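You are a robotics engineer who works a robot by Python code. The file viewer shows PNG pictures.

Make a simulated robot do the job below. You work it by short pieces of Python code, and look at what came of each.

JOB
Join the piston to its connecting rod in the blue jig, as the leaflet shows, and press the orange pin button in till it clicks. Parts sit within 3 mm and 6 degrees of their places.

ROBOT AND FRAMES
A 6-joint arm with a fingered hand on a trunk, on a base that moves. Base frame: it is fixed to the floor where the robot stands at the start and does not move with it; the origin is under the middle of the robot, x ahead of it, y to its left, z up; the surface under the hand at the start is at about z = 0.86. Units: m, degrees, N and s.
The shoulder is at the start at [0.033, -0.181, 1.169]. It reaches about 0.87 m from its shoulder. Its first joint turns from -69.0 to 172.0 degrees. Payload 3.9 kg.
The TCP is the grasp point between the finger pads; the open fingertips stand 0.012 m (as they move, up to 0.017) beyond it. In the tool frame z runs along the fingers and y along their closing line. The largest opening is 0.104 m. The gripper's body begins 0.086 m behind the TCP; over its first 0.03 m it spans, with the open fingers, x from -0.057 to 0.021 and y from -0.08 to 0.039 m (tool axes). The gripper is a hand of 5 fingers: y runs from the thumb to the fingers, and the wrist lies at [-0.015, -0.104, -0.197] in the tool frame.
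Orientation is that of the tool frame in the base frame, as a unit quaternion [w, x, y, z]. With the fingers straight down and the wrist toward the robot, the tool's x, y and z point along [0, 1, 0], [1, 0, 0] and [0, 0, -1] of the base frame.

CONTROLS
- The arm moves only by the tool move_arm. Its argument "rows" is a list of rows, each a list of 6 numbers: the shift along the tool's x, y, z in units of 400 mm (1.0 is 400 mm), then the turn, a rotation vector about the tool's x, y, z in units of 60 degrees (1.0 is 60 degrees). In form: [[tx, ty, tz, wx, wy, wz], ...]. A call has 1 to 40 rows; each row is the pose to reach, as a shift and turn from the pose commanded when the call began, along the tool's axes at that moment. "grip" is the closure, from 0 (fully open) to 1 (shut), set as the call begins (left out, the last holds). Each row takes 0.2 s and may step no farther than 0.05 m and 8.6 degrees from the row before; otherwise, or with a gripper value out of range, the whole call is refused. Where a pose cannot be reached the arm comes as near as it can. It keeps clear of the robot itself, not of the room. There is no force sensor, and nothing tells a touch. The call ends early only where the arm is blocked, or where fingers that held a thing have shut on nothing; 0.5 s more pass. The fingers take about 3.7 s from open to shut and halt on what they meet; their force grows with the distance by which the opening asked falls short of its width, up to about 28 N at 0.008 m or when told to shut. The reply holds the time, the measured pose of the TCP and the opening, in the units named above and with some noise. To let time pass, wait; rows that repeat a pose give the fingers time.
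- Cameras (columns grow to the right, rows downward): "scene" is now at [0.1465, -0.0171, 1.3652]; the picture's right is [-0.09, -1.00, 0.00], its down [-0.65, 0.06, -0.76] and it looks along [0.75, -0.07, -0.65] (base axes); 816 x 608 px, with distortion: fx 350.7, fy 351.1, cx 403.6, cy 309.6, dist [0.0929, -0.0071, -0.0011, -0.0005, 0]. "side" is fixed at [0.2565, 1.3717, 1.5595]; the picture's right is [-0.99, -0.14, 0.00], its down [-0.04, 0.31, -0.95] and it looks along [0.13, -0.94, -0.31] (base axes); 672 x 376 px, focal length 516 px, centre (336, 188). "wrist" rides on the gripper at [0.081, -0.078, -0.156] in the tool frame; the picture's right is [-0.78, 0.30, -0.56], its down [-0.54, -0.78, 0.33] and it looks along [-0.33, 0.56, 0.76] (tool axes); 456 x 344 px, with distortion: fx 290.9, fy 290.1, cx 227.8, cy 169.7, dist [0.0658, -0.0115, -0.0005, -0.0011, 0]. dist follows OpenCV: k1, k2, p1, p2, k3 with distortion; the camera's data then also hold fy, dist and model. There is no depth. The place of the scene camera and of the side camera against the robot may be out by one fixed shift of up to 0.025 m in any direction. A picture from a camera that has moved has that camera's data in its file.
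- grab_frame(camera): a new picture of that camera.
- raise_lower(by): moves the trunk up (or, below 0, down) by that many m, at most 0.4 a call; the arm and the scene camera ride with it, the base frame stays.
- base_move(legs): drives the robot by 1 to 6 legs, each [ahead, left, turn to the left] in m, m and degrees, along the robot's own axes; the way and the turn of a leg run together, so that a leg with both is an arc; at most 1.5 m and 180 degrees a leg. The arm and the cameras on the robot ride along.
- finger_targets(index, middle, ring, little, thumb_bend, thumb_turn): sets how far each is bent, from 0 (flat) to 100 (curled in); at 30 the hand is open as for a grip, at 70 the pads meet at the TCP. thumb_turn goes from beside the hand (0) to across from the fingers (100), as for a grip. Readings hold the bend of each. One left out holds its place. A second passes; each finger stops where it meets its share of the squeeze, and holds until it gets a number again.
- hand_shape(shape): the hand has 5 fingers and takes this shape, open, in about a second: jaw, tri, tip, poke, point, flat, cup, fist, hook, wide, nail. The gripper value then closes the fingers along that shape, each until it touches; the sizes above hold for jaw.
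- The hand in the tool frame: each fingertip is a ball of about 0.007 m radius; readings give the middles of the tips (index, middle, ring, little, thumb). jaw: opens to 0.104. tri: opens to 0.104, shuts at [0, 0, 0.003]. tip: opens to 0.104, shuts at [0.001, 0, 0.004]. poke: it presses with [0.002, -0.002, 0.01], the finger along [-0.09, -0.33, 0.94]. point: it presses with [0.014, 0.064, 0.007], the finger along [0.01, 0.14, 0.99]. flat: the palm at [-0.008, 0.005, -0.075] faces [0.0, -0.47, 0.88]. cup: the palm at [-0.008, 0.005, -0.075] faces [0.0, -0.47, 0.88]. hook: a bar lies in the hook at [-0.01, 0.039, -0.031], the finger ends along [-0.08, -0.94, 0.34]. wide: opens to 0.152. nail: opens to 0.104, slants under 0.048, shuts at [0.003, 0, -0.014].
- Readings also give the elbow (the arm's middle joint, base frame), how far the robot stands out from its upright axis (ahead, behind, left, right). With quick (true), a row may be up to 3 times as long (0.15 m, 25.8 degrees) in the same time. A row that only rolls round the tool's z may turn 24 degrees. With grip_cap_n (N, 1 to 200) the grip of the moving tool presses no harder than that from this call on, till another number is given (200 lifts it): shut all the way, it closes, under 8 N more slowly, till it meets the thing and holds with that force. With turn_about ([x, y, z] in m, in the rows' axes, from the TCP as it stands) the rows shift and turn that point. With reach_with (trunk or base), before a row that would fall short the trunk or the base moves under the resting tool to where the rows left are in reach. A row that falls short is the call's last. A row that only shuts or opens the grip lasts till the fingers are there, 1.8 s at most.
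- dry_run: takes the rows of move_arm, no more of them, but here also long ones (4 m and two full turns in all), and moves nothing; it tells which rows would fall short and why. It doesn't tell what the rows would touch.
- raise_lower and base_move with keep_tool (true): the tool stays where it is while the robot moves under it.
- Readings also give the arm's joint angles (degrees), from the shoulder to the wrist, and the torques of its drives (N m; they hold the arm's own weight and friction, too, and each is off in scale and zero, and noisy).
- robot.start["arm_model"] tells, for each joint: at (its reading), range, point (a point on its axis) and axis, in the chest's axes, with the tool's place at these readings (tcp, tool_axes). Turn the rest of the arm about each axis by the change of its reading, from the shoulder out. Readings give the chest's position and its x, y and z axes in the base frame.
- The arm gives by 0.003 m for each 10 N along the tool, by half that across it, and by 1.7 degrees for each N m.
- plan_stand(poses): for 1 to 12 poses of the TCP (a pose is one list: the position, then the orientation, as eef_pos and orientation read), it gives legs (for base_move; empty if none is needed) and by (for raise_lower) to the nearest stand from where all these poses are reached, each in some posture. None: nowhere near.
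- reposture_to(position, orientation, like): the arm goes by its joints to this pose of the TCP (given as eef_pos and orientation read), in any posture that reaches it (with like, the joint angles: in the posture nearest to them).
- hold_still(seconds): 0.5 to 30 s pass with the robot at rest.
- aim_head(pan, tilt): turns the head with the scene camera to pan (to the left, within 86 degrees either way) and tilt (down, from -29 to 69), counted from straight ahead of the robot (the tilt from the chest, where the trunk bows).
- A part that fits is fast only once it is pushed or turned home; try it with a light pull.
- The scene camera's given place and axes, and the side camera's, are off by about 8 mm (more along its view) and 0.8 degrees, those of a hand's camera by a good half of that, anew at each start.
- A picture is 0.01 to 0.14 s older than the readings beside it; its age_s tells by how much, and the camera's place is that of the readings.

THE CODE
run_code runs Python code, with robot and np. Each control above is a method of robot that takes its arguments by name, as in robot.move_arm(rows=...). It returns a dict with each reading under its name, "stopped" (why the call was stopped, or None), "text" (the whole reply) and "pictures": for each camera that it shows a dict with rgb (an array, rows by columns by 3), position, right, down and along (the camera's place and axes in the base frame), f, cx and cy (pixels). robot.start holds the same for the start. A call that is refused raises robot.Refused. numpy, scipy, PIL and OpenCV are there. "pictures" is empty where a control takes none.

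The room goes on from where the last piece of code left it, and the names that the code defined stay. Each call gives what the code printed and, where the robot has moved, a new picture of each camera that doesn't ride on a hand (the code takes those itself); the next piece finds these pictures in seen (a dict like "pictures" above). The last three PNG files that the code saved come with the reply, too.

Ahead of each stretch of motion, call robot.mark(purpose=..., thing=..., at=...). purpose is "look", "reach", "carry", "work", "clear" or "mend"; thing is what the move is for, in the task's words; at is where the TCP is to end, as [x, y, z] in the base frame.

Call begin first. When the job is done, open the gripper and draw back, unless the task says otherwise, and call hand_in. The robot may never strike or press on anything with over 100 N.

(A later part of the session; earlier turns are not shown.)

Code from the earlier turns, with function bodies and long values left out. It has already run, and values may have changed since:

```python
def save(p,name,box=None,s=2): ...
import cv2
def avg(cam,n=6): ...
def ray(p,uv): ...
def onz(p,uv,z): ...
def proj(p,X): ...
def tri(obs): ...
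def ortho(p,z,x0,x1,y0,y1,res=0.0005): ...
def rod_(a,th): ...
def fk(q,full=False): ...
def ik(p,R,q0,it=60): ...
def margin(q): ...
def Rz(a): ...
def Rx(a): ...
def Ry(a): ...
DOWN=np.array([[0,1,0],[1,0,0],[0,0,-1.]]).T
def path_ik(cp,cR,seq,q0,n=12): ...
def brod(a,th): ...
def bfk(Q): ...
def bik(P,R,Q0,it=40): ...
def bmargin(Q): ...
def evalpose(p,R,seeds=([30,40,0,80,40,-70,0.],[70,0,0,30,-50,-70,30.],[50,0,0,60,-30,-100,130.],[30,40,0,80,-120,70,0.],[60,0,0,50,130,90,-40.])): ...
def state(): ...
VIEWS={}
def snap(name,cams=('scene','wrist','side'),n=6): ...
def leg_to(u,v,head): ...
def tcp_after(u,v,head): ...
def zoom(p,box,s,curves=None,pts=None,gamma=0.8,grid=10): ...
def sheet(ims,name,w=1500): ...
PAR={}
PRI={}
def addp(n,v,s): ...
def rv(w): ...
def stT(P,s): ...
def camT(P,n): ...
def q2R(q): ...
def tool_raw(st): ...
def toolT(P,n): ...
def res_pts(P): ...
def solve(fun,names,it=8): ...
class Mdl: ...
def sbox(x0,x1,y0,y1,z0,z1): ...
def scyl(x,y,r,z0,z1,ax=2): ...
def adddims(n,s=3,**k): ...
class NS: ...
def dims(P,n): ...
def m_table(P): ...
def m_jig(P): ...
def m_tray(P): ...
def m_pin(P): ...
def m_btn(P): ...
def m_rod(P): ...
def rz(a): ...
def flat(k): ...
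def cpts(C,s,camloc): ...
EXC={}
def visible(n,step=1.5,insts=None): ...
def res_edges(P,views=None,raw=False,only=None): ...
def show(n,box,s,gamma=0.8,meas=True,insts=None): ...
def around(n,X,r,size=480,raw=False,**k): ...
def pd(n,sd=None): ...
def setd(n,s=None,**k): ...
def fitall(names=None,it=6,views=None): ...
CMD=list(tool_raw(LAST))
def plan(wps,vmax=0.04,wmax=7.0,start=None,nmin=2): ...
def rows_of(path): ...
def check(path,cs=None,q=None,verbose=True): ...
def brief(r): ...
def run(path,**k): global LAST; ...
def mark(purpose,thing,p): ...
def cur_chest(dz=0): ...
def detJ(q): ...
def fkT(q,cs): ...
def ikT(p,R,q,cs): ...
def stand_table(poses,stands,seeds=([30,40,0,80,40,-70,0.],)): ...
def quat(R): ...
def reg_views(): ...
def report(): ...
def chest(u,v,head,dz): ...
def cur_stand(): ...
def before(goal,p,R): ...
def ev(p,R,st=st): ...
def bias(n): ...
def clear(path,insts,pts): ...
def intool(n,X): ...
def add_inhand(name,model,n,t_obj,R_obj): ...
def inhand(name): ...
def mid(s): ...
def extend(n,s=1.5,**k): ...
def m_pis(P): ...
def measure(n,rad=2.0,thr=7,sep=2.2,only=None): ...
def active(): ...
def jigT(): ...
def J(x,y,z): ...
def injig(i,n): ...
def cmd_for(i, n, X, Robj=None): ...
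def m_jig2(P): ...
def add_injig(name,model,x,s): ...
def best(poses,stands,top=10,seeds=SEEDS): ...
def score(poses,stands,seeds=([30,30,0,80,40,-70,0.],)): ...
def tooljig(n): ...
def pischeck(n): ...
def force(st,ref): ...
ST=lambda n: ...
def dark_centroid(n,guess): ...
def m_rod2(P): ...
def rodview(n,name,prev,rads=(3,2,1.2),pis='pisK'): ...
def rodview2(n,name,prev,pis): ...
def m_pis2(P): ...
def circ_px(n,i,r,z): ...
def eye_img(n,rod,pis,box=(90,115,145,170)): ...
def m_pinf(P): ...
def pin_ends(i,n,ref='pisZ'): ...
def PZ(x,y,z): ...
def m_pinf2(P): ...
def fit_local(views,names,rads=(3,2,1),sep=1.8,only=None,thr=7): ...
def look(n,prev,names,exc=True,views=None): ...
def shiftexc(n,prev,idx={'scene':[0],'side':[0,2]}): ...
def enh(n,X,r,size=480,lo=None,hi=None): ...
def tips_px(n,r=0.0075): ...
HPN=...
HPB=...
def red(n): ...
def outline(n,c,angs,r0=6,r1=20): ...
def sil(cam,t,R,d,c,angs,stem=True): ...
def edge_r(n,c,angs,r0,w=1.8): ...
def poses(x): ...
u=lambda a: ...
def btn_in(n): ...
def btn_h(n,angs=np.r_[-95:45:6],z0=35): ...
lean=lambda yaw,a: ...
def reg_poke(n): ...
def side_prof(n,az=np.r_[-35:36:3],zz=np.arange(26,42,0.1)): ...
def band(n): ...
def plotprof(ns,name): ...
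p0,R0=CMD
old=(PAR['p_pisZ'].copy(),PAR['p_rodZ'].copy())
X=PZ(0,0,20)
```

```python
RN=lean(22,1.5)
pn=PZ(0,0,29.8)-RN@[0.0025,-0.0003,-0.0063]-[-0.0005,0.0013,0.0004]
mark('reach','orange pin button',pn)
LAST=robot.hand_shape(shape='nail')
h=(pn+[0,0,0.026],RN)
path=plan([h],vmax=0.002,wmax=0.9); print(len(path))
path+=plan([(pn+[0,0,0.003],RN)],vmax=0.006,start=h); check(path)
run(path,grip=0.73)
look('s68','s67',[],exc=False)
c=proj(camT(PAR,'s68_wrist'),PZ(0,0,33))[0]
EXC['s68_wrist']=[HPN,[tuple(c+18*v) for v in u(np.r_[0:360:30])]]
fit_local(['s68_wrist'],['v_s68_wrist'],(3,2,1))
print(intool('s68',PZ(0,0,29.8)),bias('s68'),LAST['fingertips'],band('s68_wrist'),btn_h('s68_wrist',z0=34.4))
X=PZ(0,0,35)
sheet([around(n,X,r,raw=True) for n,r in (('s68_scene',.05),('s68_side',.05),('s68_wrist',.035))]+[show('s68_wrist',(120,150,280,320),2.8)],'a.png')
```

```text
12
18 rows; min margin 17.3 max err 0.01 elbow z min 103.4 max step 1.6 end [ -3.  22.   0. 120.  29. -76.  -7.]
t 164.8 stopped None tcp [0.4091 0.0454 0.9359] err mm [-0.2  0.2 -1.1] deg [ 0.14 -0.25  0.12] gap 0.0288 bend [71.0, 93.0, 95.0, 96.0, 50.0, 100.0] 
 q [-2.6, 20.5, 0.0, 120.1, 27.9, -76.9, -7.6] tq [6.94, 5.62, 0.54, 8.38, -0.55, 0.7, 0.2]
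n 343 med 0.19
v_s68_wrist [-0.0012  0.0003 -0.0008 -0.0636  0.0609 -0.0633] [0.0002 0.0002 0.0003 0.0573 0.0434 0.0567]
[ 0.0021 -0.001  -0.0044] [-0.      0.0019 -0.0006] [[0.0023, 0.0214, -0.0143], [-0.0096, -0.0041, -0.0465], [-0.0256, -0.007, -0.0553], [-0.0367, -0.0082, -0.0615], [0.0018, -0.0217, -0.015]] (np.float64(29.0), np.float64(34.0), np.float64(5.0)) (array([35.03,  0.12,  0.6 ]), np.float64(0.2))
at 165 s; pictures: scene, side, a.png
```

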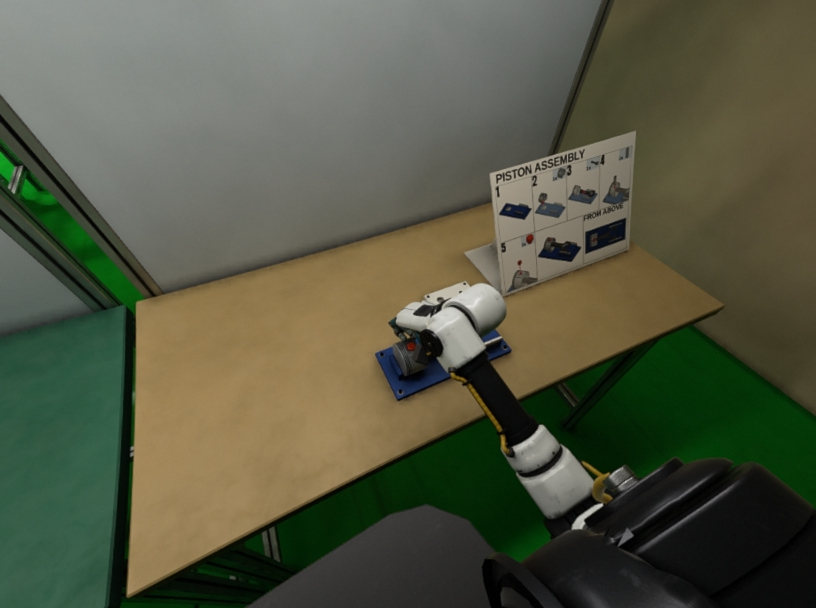

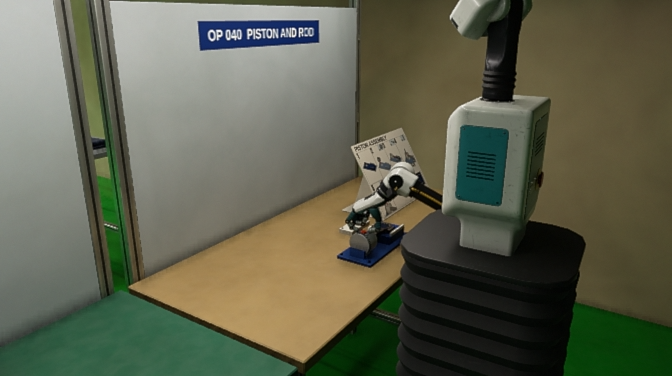

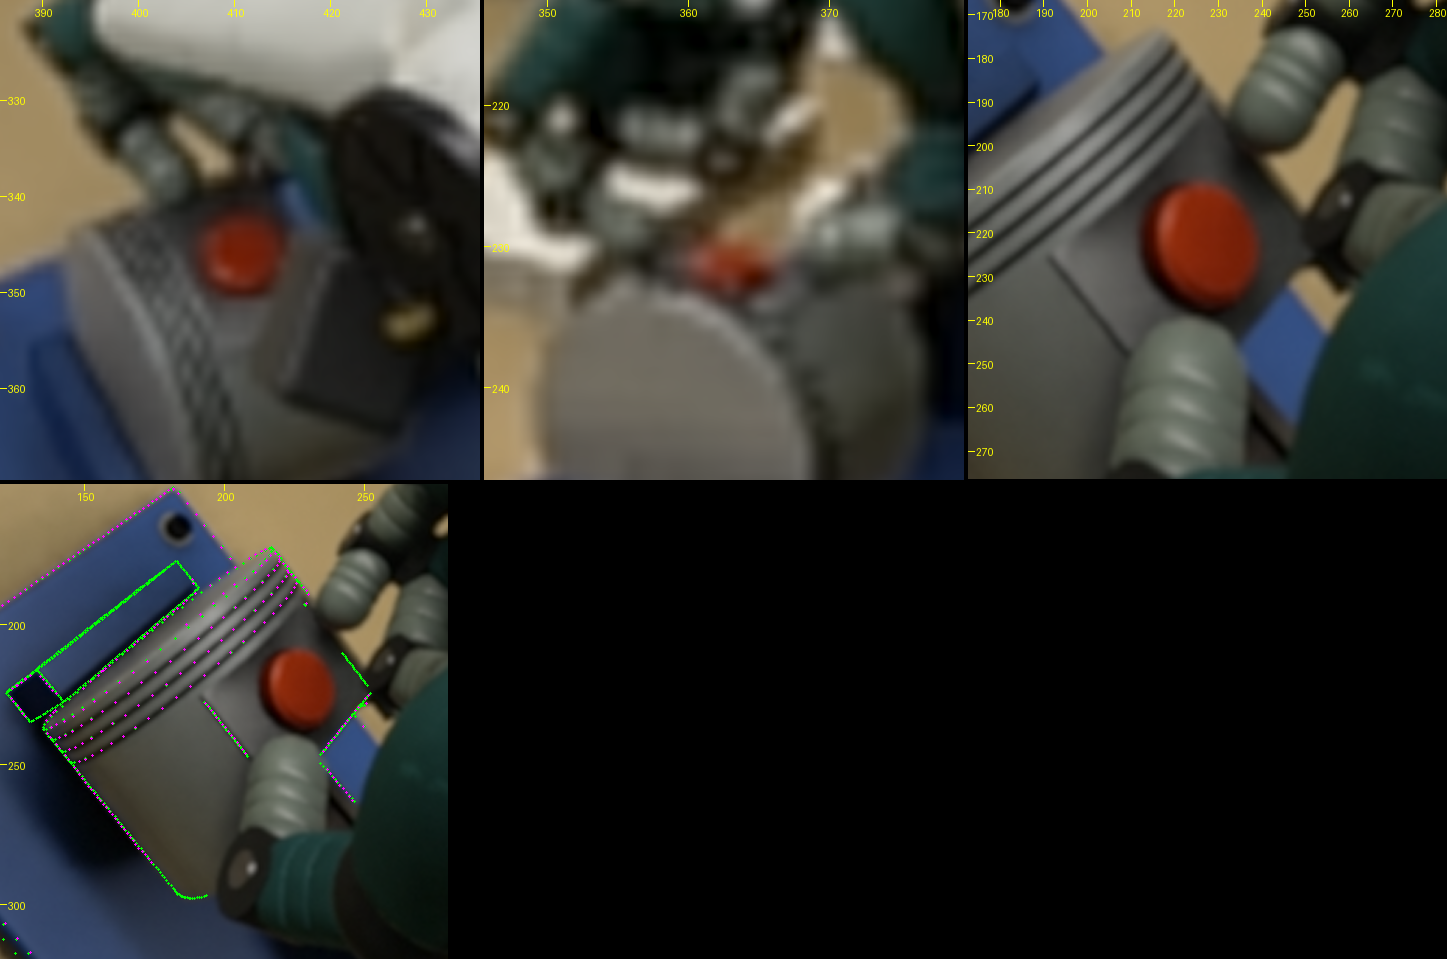

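```python
p0,R0=CMD
p1=p0+[0,-0.0006,-0.0021]
mark('work','orange pin button',p1+[0,0,0.003])
run([((p0+p1)/2,R0)]+[(p1,R0)]*5,grip=1.0,grip_cap_n=5)
look('s69','s68',[],exc=False)
def reg_nail(n):
    c=proj(camT(PAR,n+'_wrist'),PZ(0,0,33))[0]
    EXC[n+'_wrist']=[HPB,[tuple(c+18*v) for v in u(np.r_[0:360:30])]]
    fit_local([n+'_wrist'],[f'v_{n}_wrist'],(3,2,1))
    print(intool(n,PZ(0,0,29.8)),bias(n),LAST['fingertips'],band(n+'_wrist'),force(ST(n),ST('s68')))
reg_nail('s69')
X=PZ(0,0,35)
sheet([around(n,X,r,raw=True) for n,r in (('s69_scene',.05),('s69_side',.05),('s69_wrist',.035))]+[show('s69_wrist',(120,150,280,320),2.8)],'a.png')
```

```text
t 166.5 stopped None tcp [0.4083 0.0458 0.9353] err mm [-1.   1.2  0.4] deg [ 0.1  -0.35  0.12] gap 0.0121 bend [74.0, 97.0, 98.0, 100.0, 50.0, 100.0] 
 q [-2.7, 20.7, 0.0, 119.9, 28.1, -76.6, -7.6] tq [5.98, 5.51, 0.38, 6.48, -0.73, 0.05, 0.09]
n 331 med 0.18
v_s69_wrist [-0.0005 -0.0009 -0.0007  0.0031  0.0573 -0.1236] [0.0002 0.0002 0.0003 0.0586 0.0433 0.0579]
[ 0.0028 -0.0011 -0.0053] [0.0003 0.0019 0.0006] [[0.0027, 0.0131, -0.0129], [-0.0091, -0.0026, -0.0536], [-0.0249, -0.0066, -0.0607], [-0.0362, -0.0057, -0.066], [0.003, -0.0147, -0.0144]] (np.float64(28.4), np.float64(33.9), np.float64(5.5)) (array([0.4, 1.5, 4.1]), array([1.2, 0.8, 1.5]))
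at 167 s; pictures: scene, side, a.png
```

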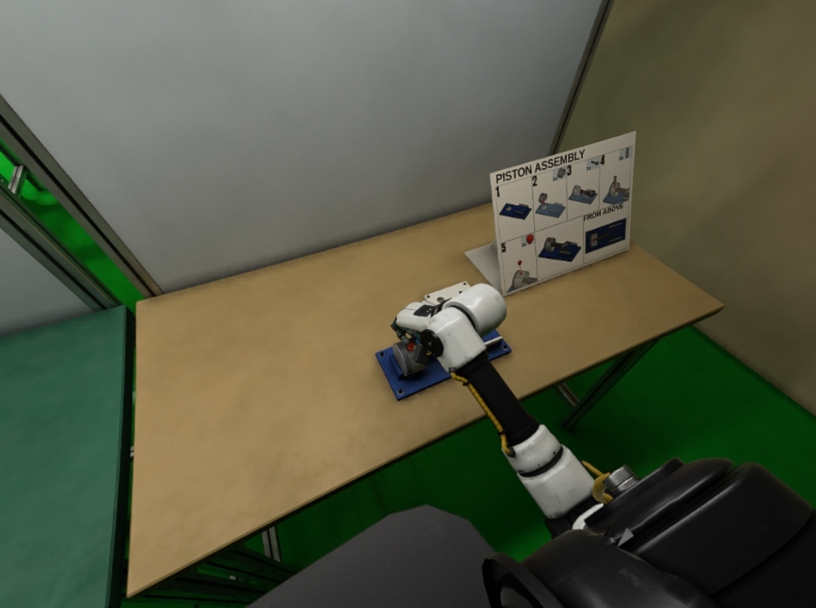

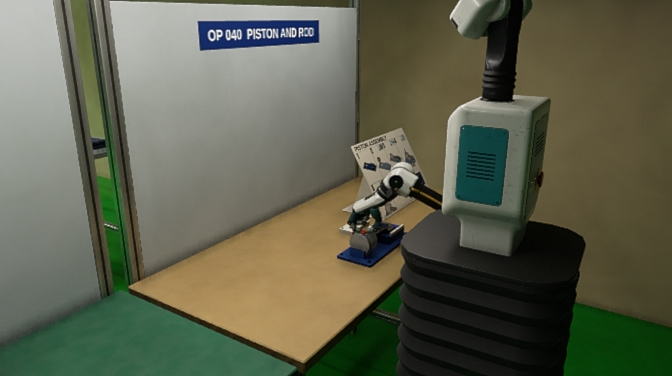

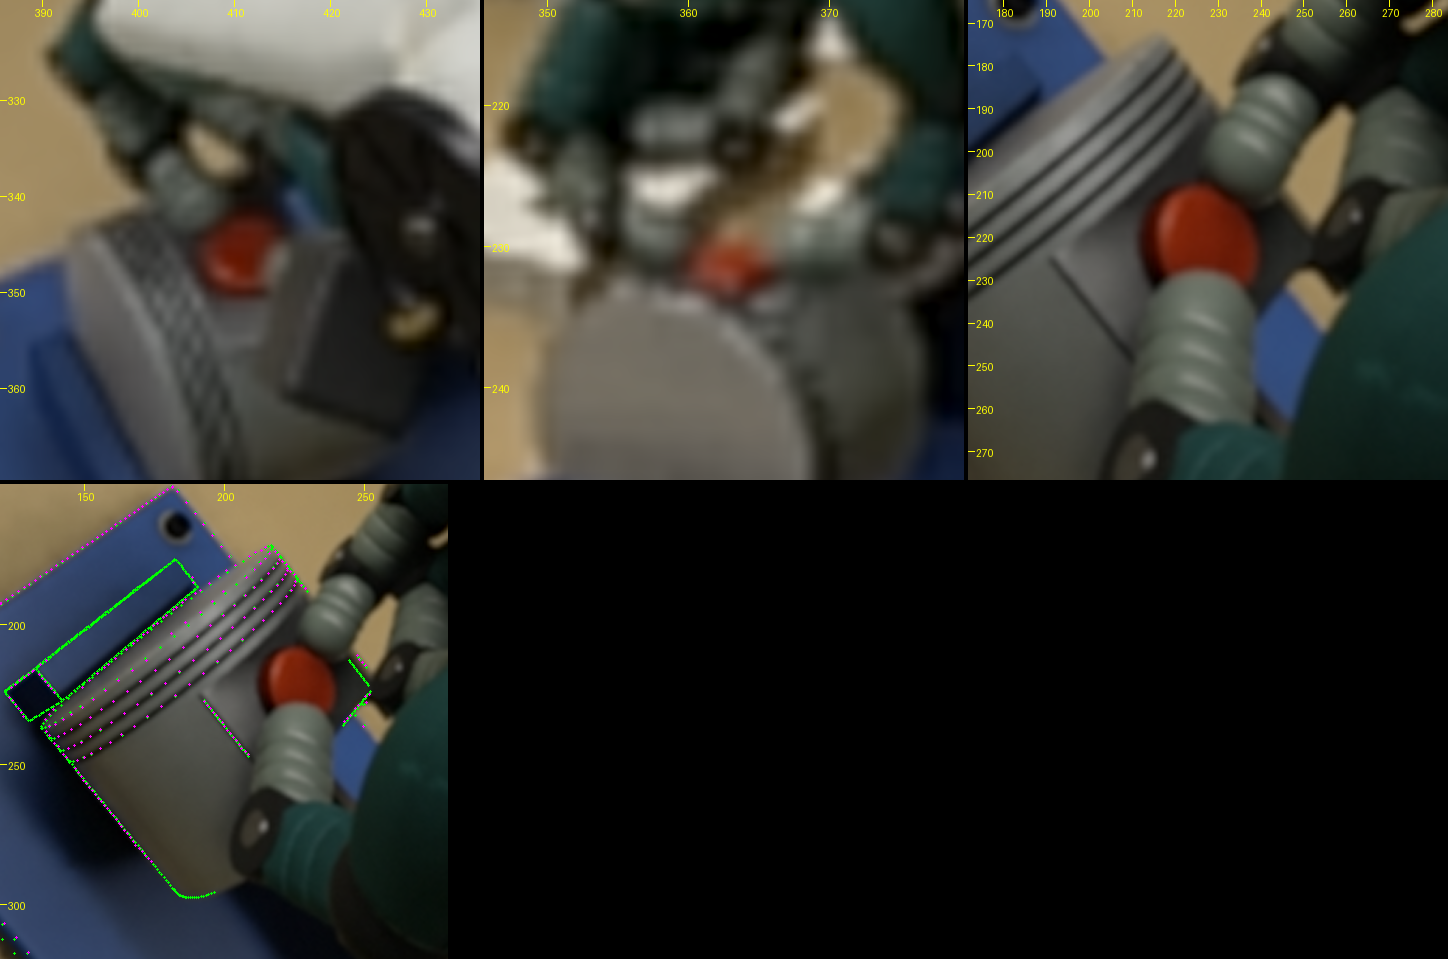

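```python
p0,R0=CMD
run([(p0+[0,0,z],R0) for z in (0.0012,0.0024,0.0036)])
look('s70','s69',[],exc=False); reg_nail('s70')
X=PZ(0,0,35)
sheet([around(n,X,r,raw=True) for n,r in (('s70_scene',.05),('s70_side',.05),('s70_wrist',.035))]+[show('s70_wrist',(120,150,280,320),2.8)]+[zoom(VIEWS[n],(195,195,250,250),8.7) for n in ('s69_wrist','s70_wrist')],'a.png')
```

```text
t 167.4 stopped None tcp [0.4087 0.0453 0.9379] err mm [-0.6  0.7 -0.6] deg [ 0.04 -0.2   0.04] gap 0.0111 bend [74.0, 100.0, 100.0, 100.0, 50.0, 100.0] 
 q [-2.6, 20.7, 0.0, 120.2, 28.0, -77.1, -7.5] tq [7.21, 5.51, 0.37, 8.37, -0.64, 0.52, 0.18]
n 335 med 0.19
v_s70_wrist [-0.0003 -0.0003 -0.     -0.0181  0.0302 -0.1162] [0.0002 0.0002 0.0003 0.0598 0.0436 0.057 ]
[ 0.0025 -0.001  -0.0036] [ 0.0001  0.0021 -0.0013] [[0.0027, 0.0131, -0.0129], [-0.009, -0.0027, -0.057], [-0.0246, -0.0057, -0.0628], [-0.0371, -0.0079, -0.0697], [0.003, -0.0147, -0.0144]] (np.float64(28.3), np.float64(33.9), np.float64(5.6)) (array([ 1. ,  0.5, -0.5]), array([1.2, 0.8, 1.4]))
at 167 s; pictures: scene, side, a.png
```

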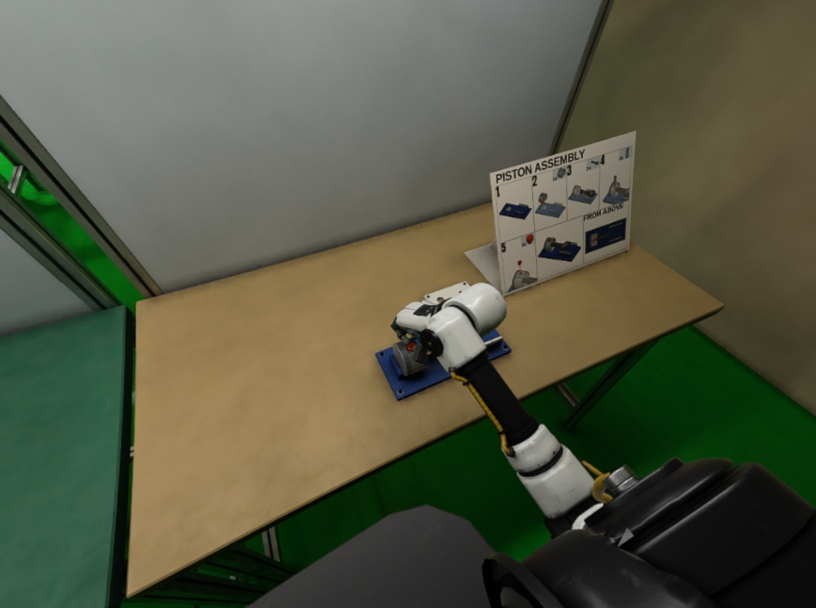

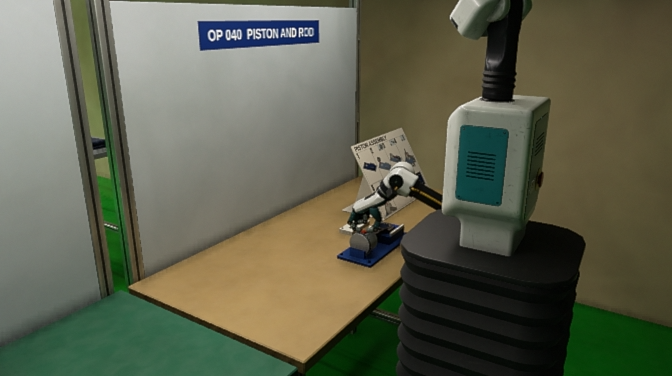

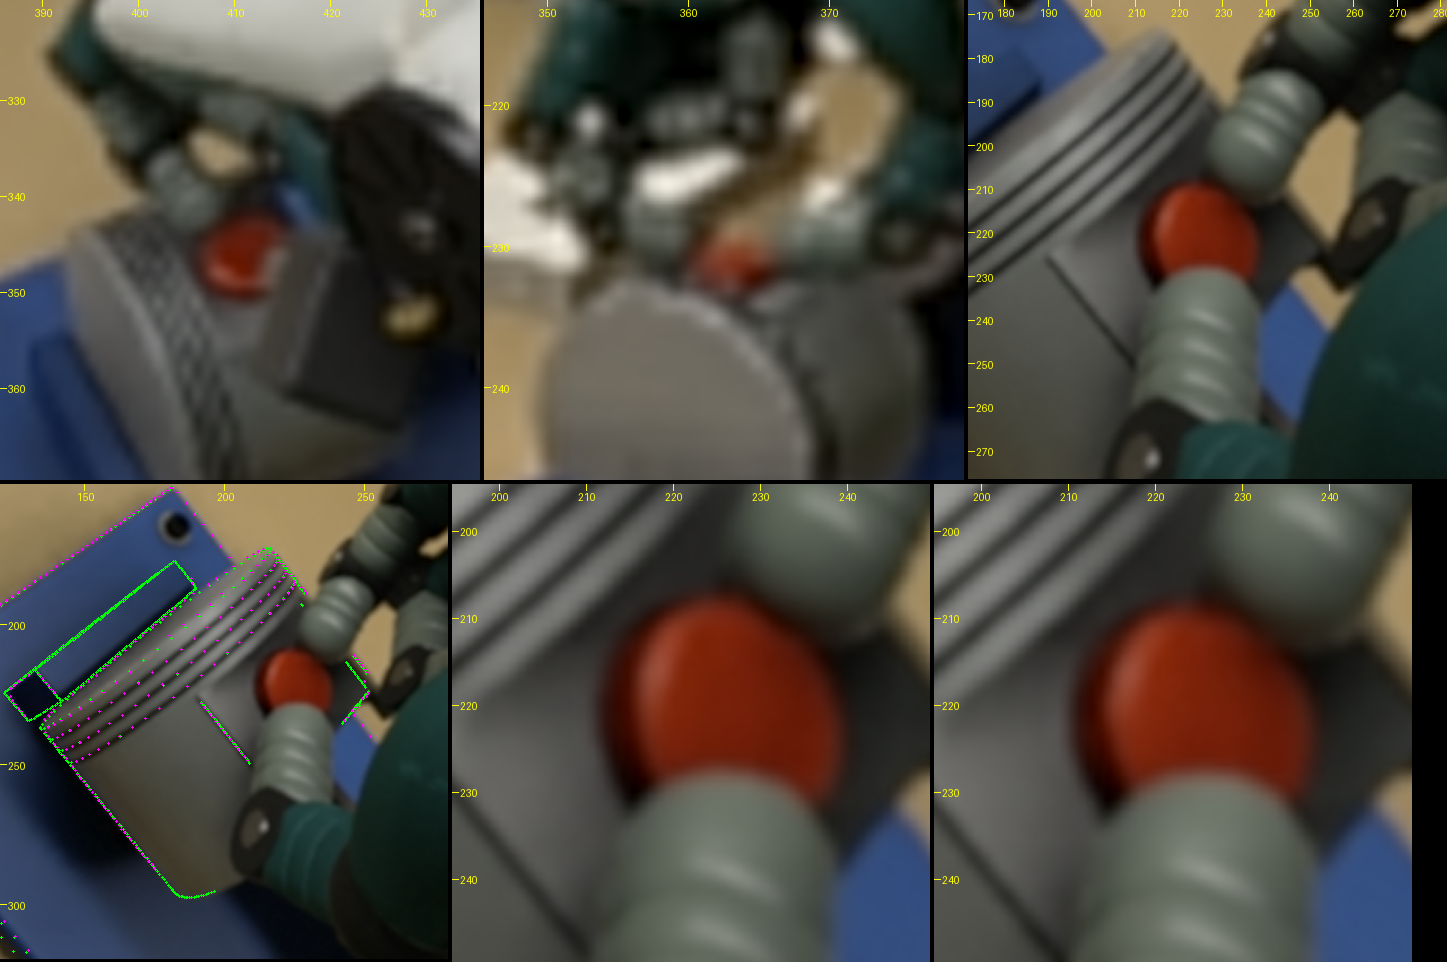

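```python
p0,R0=CMD
run([(p0+[0,0,z],R0) for z in (0.0008,0.0016)])
look('s71','s70',[],exc=False); reg_nail('s71')
X=PZ(0,0,35)
sheet([around(n,X,r,raw=True) for n,r in (('s71_scene',.05),('s71_side',.05),('s71_wrist',.035))]+[zoom(VIEWS[n],(195,195,250,250),8.7) for n in ('s69_wrist','s70_wrist','s71_wrist')],'a.png')
```

```text
t 168.2 stopped None tcp [0.4094 0.0465 0.9382] err mm [ 0.   1.9 -1.9] deg [ 0.15 -0.25  0.05] gap 0.0108 bend [74.0, 100.0, 100.0, 100.0, 50.0, 100.0] 
 q [-2.5, 20.7, 0.0, 120.5, 28.0, -77.4, -7.3] tq [7.91, 6.06, 0.26, 8.92, -0.56, 0.67, 0.18]
n 331 med 0.21
v_s71_wrist [-0.0004  0.0002  0.0005 -0.0953  0.0288 -0.2036] [0.0002 0.0002 0.0003 0.0605 0.0448 0.0573]
[ 0.0025 -0.0011 -0.0017] [ 0.0002  0.0022 -0.001 ] [[0.0028, 0.012, -0.0133], [-0.009, -0.0027, -0.057], [-0.0246, -0.0057, -0.0628], [-0.0371, -0.0079, -0.0697], [0.003, -0.0147, -0.0144]] (np.float64(28.6), np.float64(33.7), np.float64(5.1)) (array([ 1.1,  0.3, -2. ]), array([1.2, 0.8, 1.4]))
at 168 s; pictures: scene, side, a.png
```

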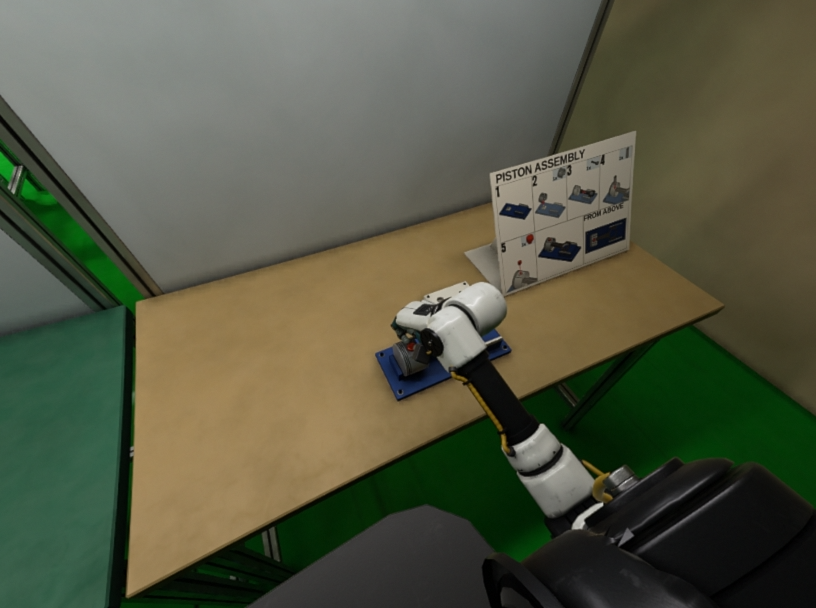

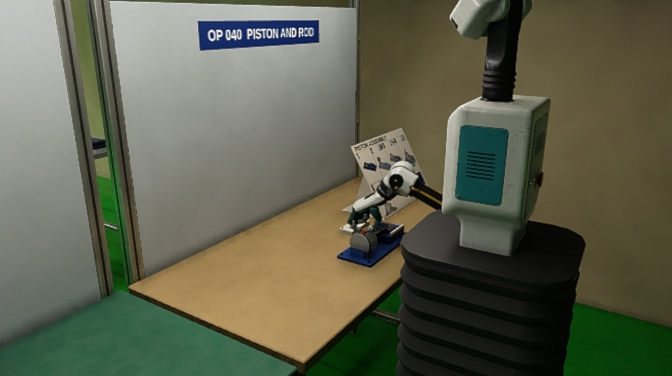

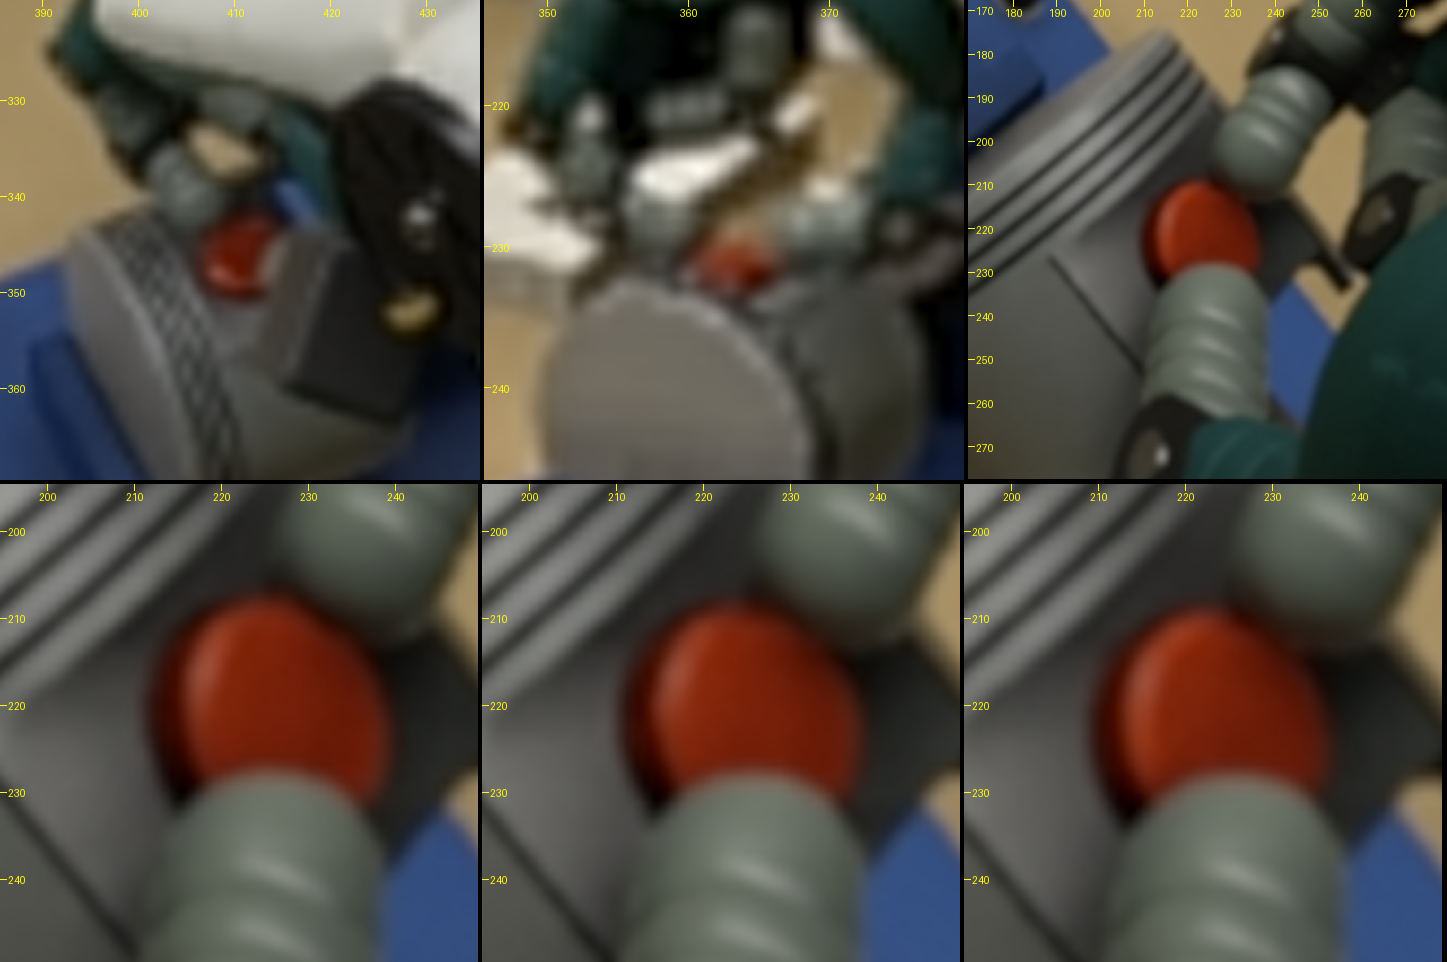

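```python
p0,R0=CMD
pe=np.array([0.385,-0.12,1.07]); Re=Rz(45)@DOWN
path=[(p0,R0),(p0,R0),(p0+[0,0,0.001],R0)]
path+=plan([(p0+[0,-0.003,0.04],R0),(pe,Re)],vmax=0.016,wmax=3,start=path[-1]); o=check(path)
assert o[:,7].min()>5 and o[:,8].max()<0.5
mark('clear','orange pin button',pe)
run(path,grip=0.0,grip_cap_n=200)
look('s72','s71',[],exc=False)
sheet([show('s72_wrist',(0,0,456,344),1.6),show('s72_scene',(350,250,560,410),3.5)],'a.png')
```

```text
21 rows; min margin 16.0 max err 43.86 elbow z min 103.5 max step 11.7 end [-10.  86.   0. 111.  96. -48. -25.]
Traceback (most recent call last):
  File "code118", line 5, in <module>
    assert o[:,7].min()>5 and o[:,8].max()<0.5
           ^^^^^^^^^^^^^^^^^^^^^^^^^^^^^^^^^^^
AssertionError
at 168 s; pictures: none, as the robot has not moved
```

```python
for pe,yaw in [((0.42,-0.12,1.04),45),((0.43,-0.11,1.03),48),((0.42,-0.09,1.015),50)]:
    pe=np.array(pe); Re=Rz(yaw)@DOWN
    path=[(p0,R0),(p0,R0),(p0+[0,0,0.001],R0)]
    path+=plan([(p0+[0.002,-0.004,0.035],R0),(pe,Re)],vmax=0.014,wmax=3,start=path[-1]); o=check(path)
    if o[:,7].min()>10 and o[:,8].max()<0.5: break
assert o[:,7].min()>10 and o[:,8].max()<0.5
mark('clear','orange pin button',pe)
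run(path,grip=0.0,grip_cap_n=200)
look('s72','s71',[],exc=False)
sheet([show('s72_wrist',(0,0,456,344),1.6),show('s72_scene',(350,250,560,410),3.5)],'a.png')
```

```text
21 rows; min margin 19.1 max err 0.01 elbow z min 103.5 max step 5.5 end [  1.  72.   0. 103.  92. -63. -33.]
t 174.7 stopped None tcp [ 0.4206 -0.1202  1.0409] err mm [ 0.6 -0.2  0.9] deg [ 0.34 -0.06  0.  ] gap 0.092 bend [31.0, 93.0, 95.0, 96.0, 34.0, 97.0] 
 q [0.7, 72.3, 0.0, 104.5, 91.7, -62.7, -32.2] tq [8.5, 15.09, 0.36, 2.72, -0.53, 0.42, 0.21]
at 179 s; pictures: scene, side, a.png
```

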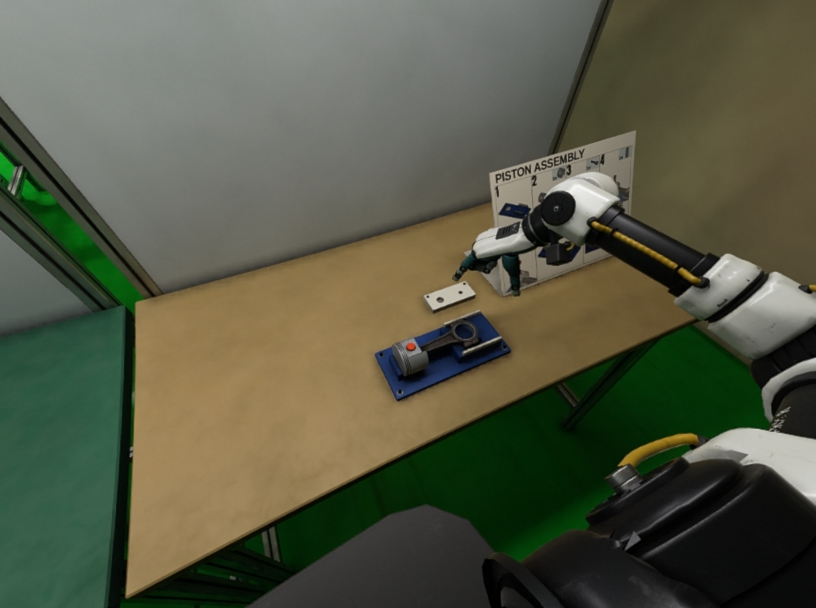

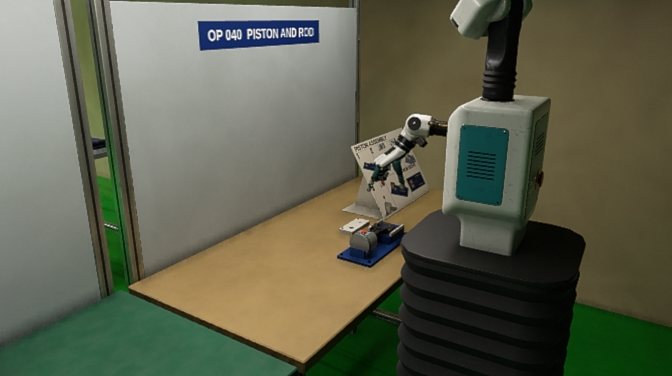

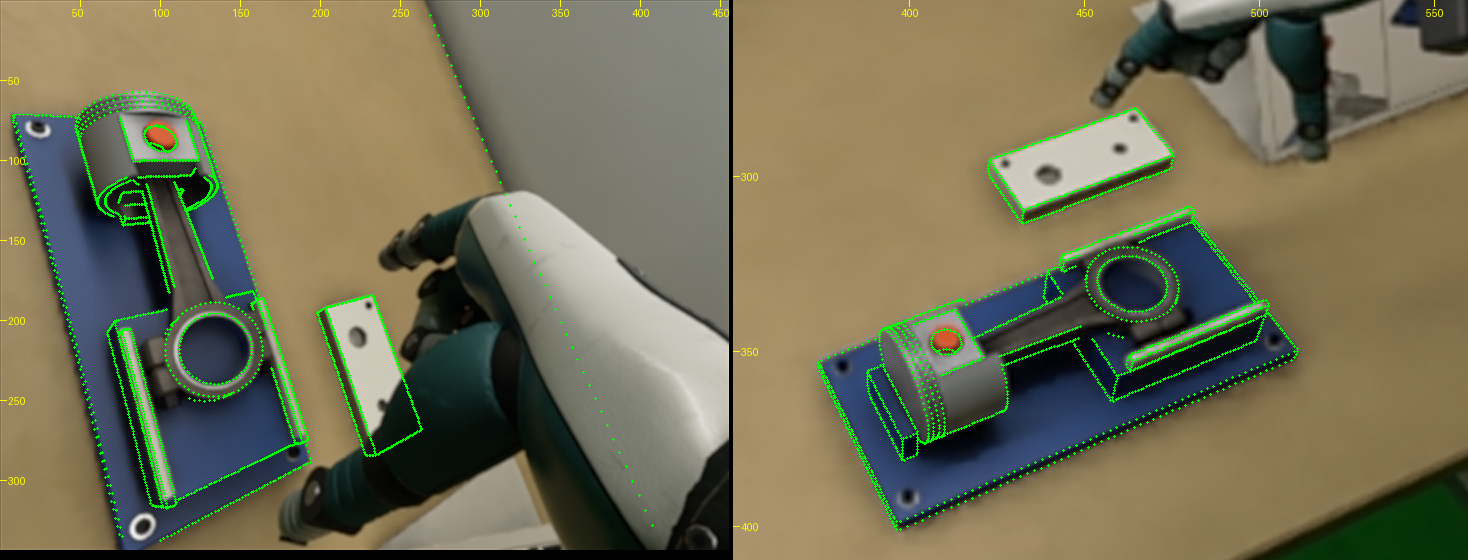

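```python
ring=lambda n,r:[tuple(proj(camT(PAR,n),PZ(0,0,32))[0]+r*v) for v in u(np.r_[0:360:30])]
EXC['s72_wrist']=EXC['s52_wrist']+[ring('s72_wrist',14)]
EXC['s72_scene']=[[(448,281),(465,240),(580,165),(816,300),(816,608),(480,608),(620,440),(750,380),(670,300),(590,255),(525,298),(505,298),(490,276),(470,276)],ring('s72_scene',6.5)]
EXC['s72_side']=EXC['s52_side']+[ring('s72_side',5)]
for k in ('p_pisZ','p_rodZ'): PRI[k]=(PAR[k].copy(),np.array([2,2,1,2,2,2.]))
fit_local(['s72_wrist','s72_scene','s72_side'],['v_s72_wrist','v_s72_scene','p_pisZ','p_rodZ'],(3,2,1.5,1))
print(band('s72_wrist'),btn_h('s72_wrist',np.r_[-170:10:8],z0=34.4))
sheet([zoom(VIEWS['s72_wrist'],(0,40,220,344),2.6,grid=20),zoom(VIEWS['s72_scene'],(365,295,520,405),5.5,grid=20)],'a.png')
```

```text
n 2061 med 0.13
v_s72_wrist [ 0.0008  0.0009  0.0008  0.0745  0.0247 -0.0333] [0.0003 0.0004 0.0002 0.0583 0.0417 0.035 ]
v_s72_scene [-0.0002 -0.0002 -0.0006 -0.0301 -0.0167  0.0091] [0.0005 0.0004 0.0003 0.03   0.0327 0.0287]
p_pisZ [-1.0938 -0.1111 51.2287  0.6427  0.1537 -0.3941] [0.2099 0.2582 0.3937 0.3868 1.0365 0.3011]
p_rodZ [-1.8112 -0.4733 51.6083  0.84    0.9342  1.1388] [0.3528 0.1601 0.8101 0.4411 0.7061 0.1849]
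(np.float64(29.5), np.float64(34.8), np.float64(5.3)) (array([35.24, -0.41,  0.12]), np.float64(0.37))
at 179 s; pictures: a.png
```

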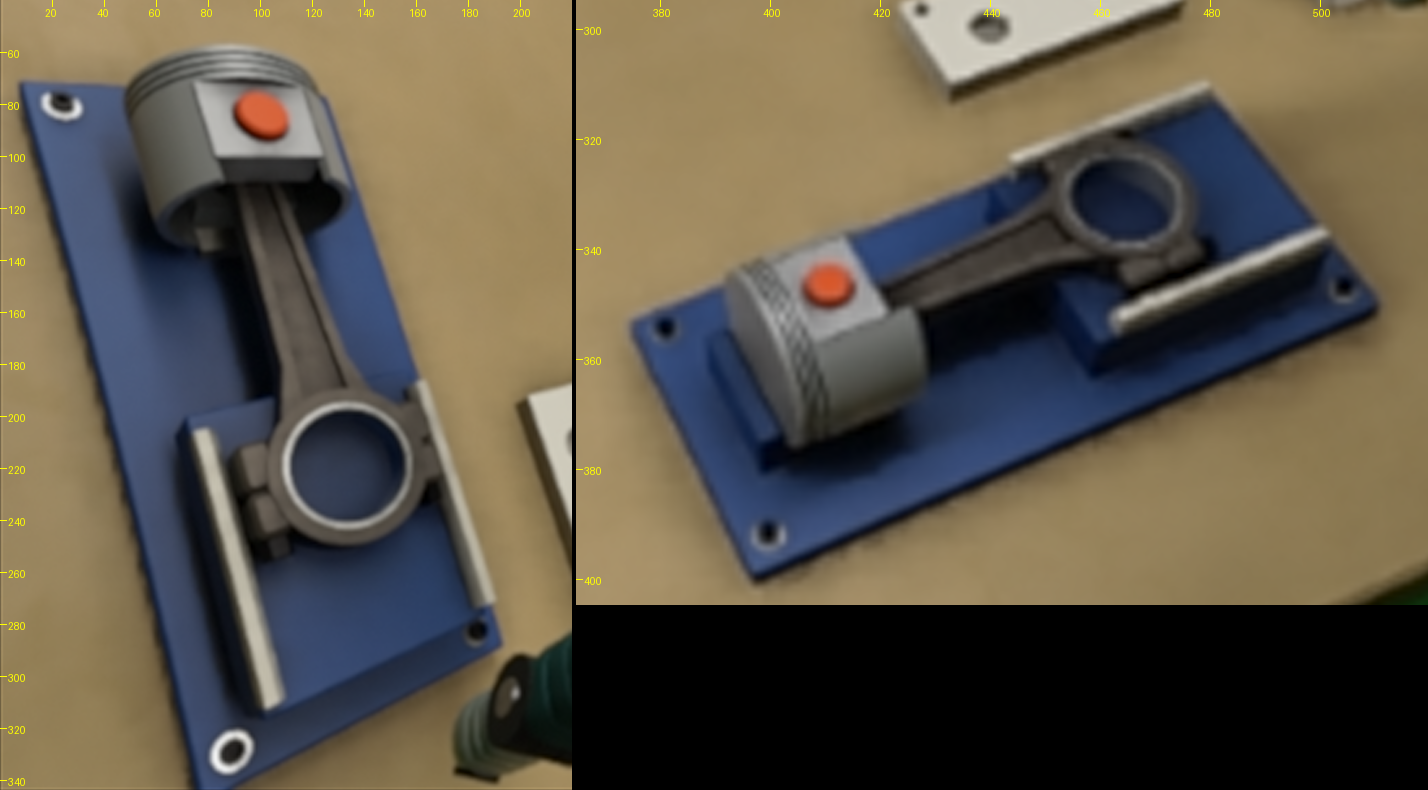

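```python
for n in ('s63','s64','s67','s72'):
    a=VIEWS[n+'_scene']['flt']
    # button centroid against the piston's own body, from the same camera place
    ref=VIEWS['s72_scene']['flt'][338:378,390:424].mean(2).astype(np.float32); cur=a[338:378,390:424].mean(2).astype(np.float32)
    m=np.zeros(ref.shape,np.uint8); cv2.fillPoly(m,[np.array([(2,5),(8,4),(17,18),(26,15),(26,24),(33,30),(15,38),(6,18)])],1)
    W=np.eye(2,3,dtype=np.float32); cv2.findTransformECC(ref,cur,W,cv2.MOTION_TRANSLATION,(3,100,1e-5),m,1)
    r=np.clip(a[340:353,403:418,0]-1.25*a[340:353,403:418,1]-25,0,None); yy,xx=np.mgrid[340:353,403:418]
    print(n,W[:,2].round(2),(np.array([(r*xx).sum(),(r*yy).sum()])/r.sum()-W[:,2]).round(2))
sheet([zoom(VIEWS[n+'_scene'],(396,333,426,363),12) for n in ('s63','s64','s67','s72')],'a.png')
```

```text
s63 [-0.39 -0.15] [410.76 345.52]
s64 [-0.42 -0.25] [410.53 345.96]
s67 [-0.15 -0.37] [410.86 346.47]
s72 [ 0. -0.] [410.5  346.16]
at 179 s; pictures: a.png
```

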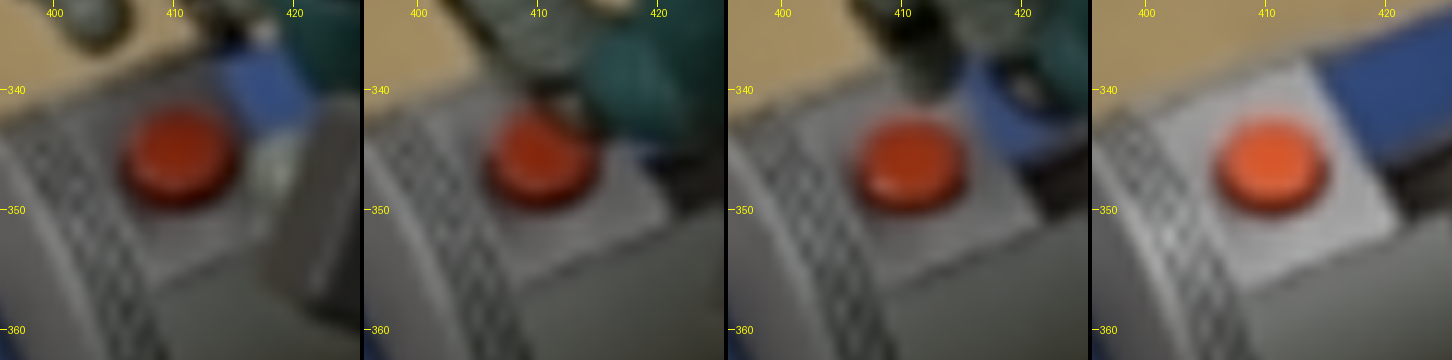

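Request:
hand_in()

```text
Handed in.
```

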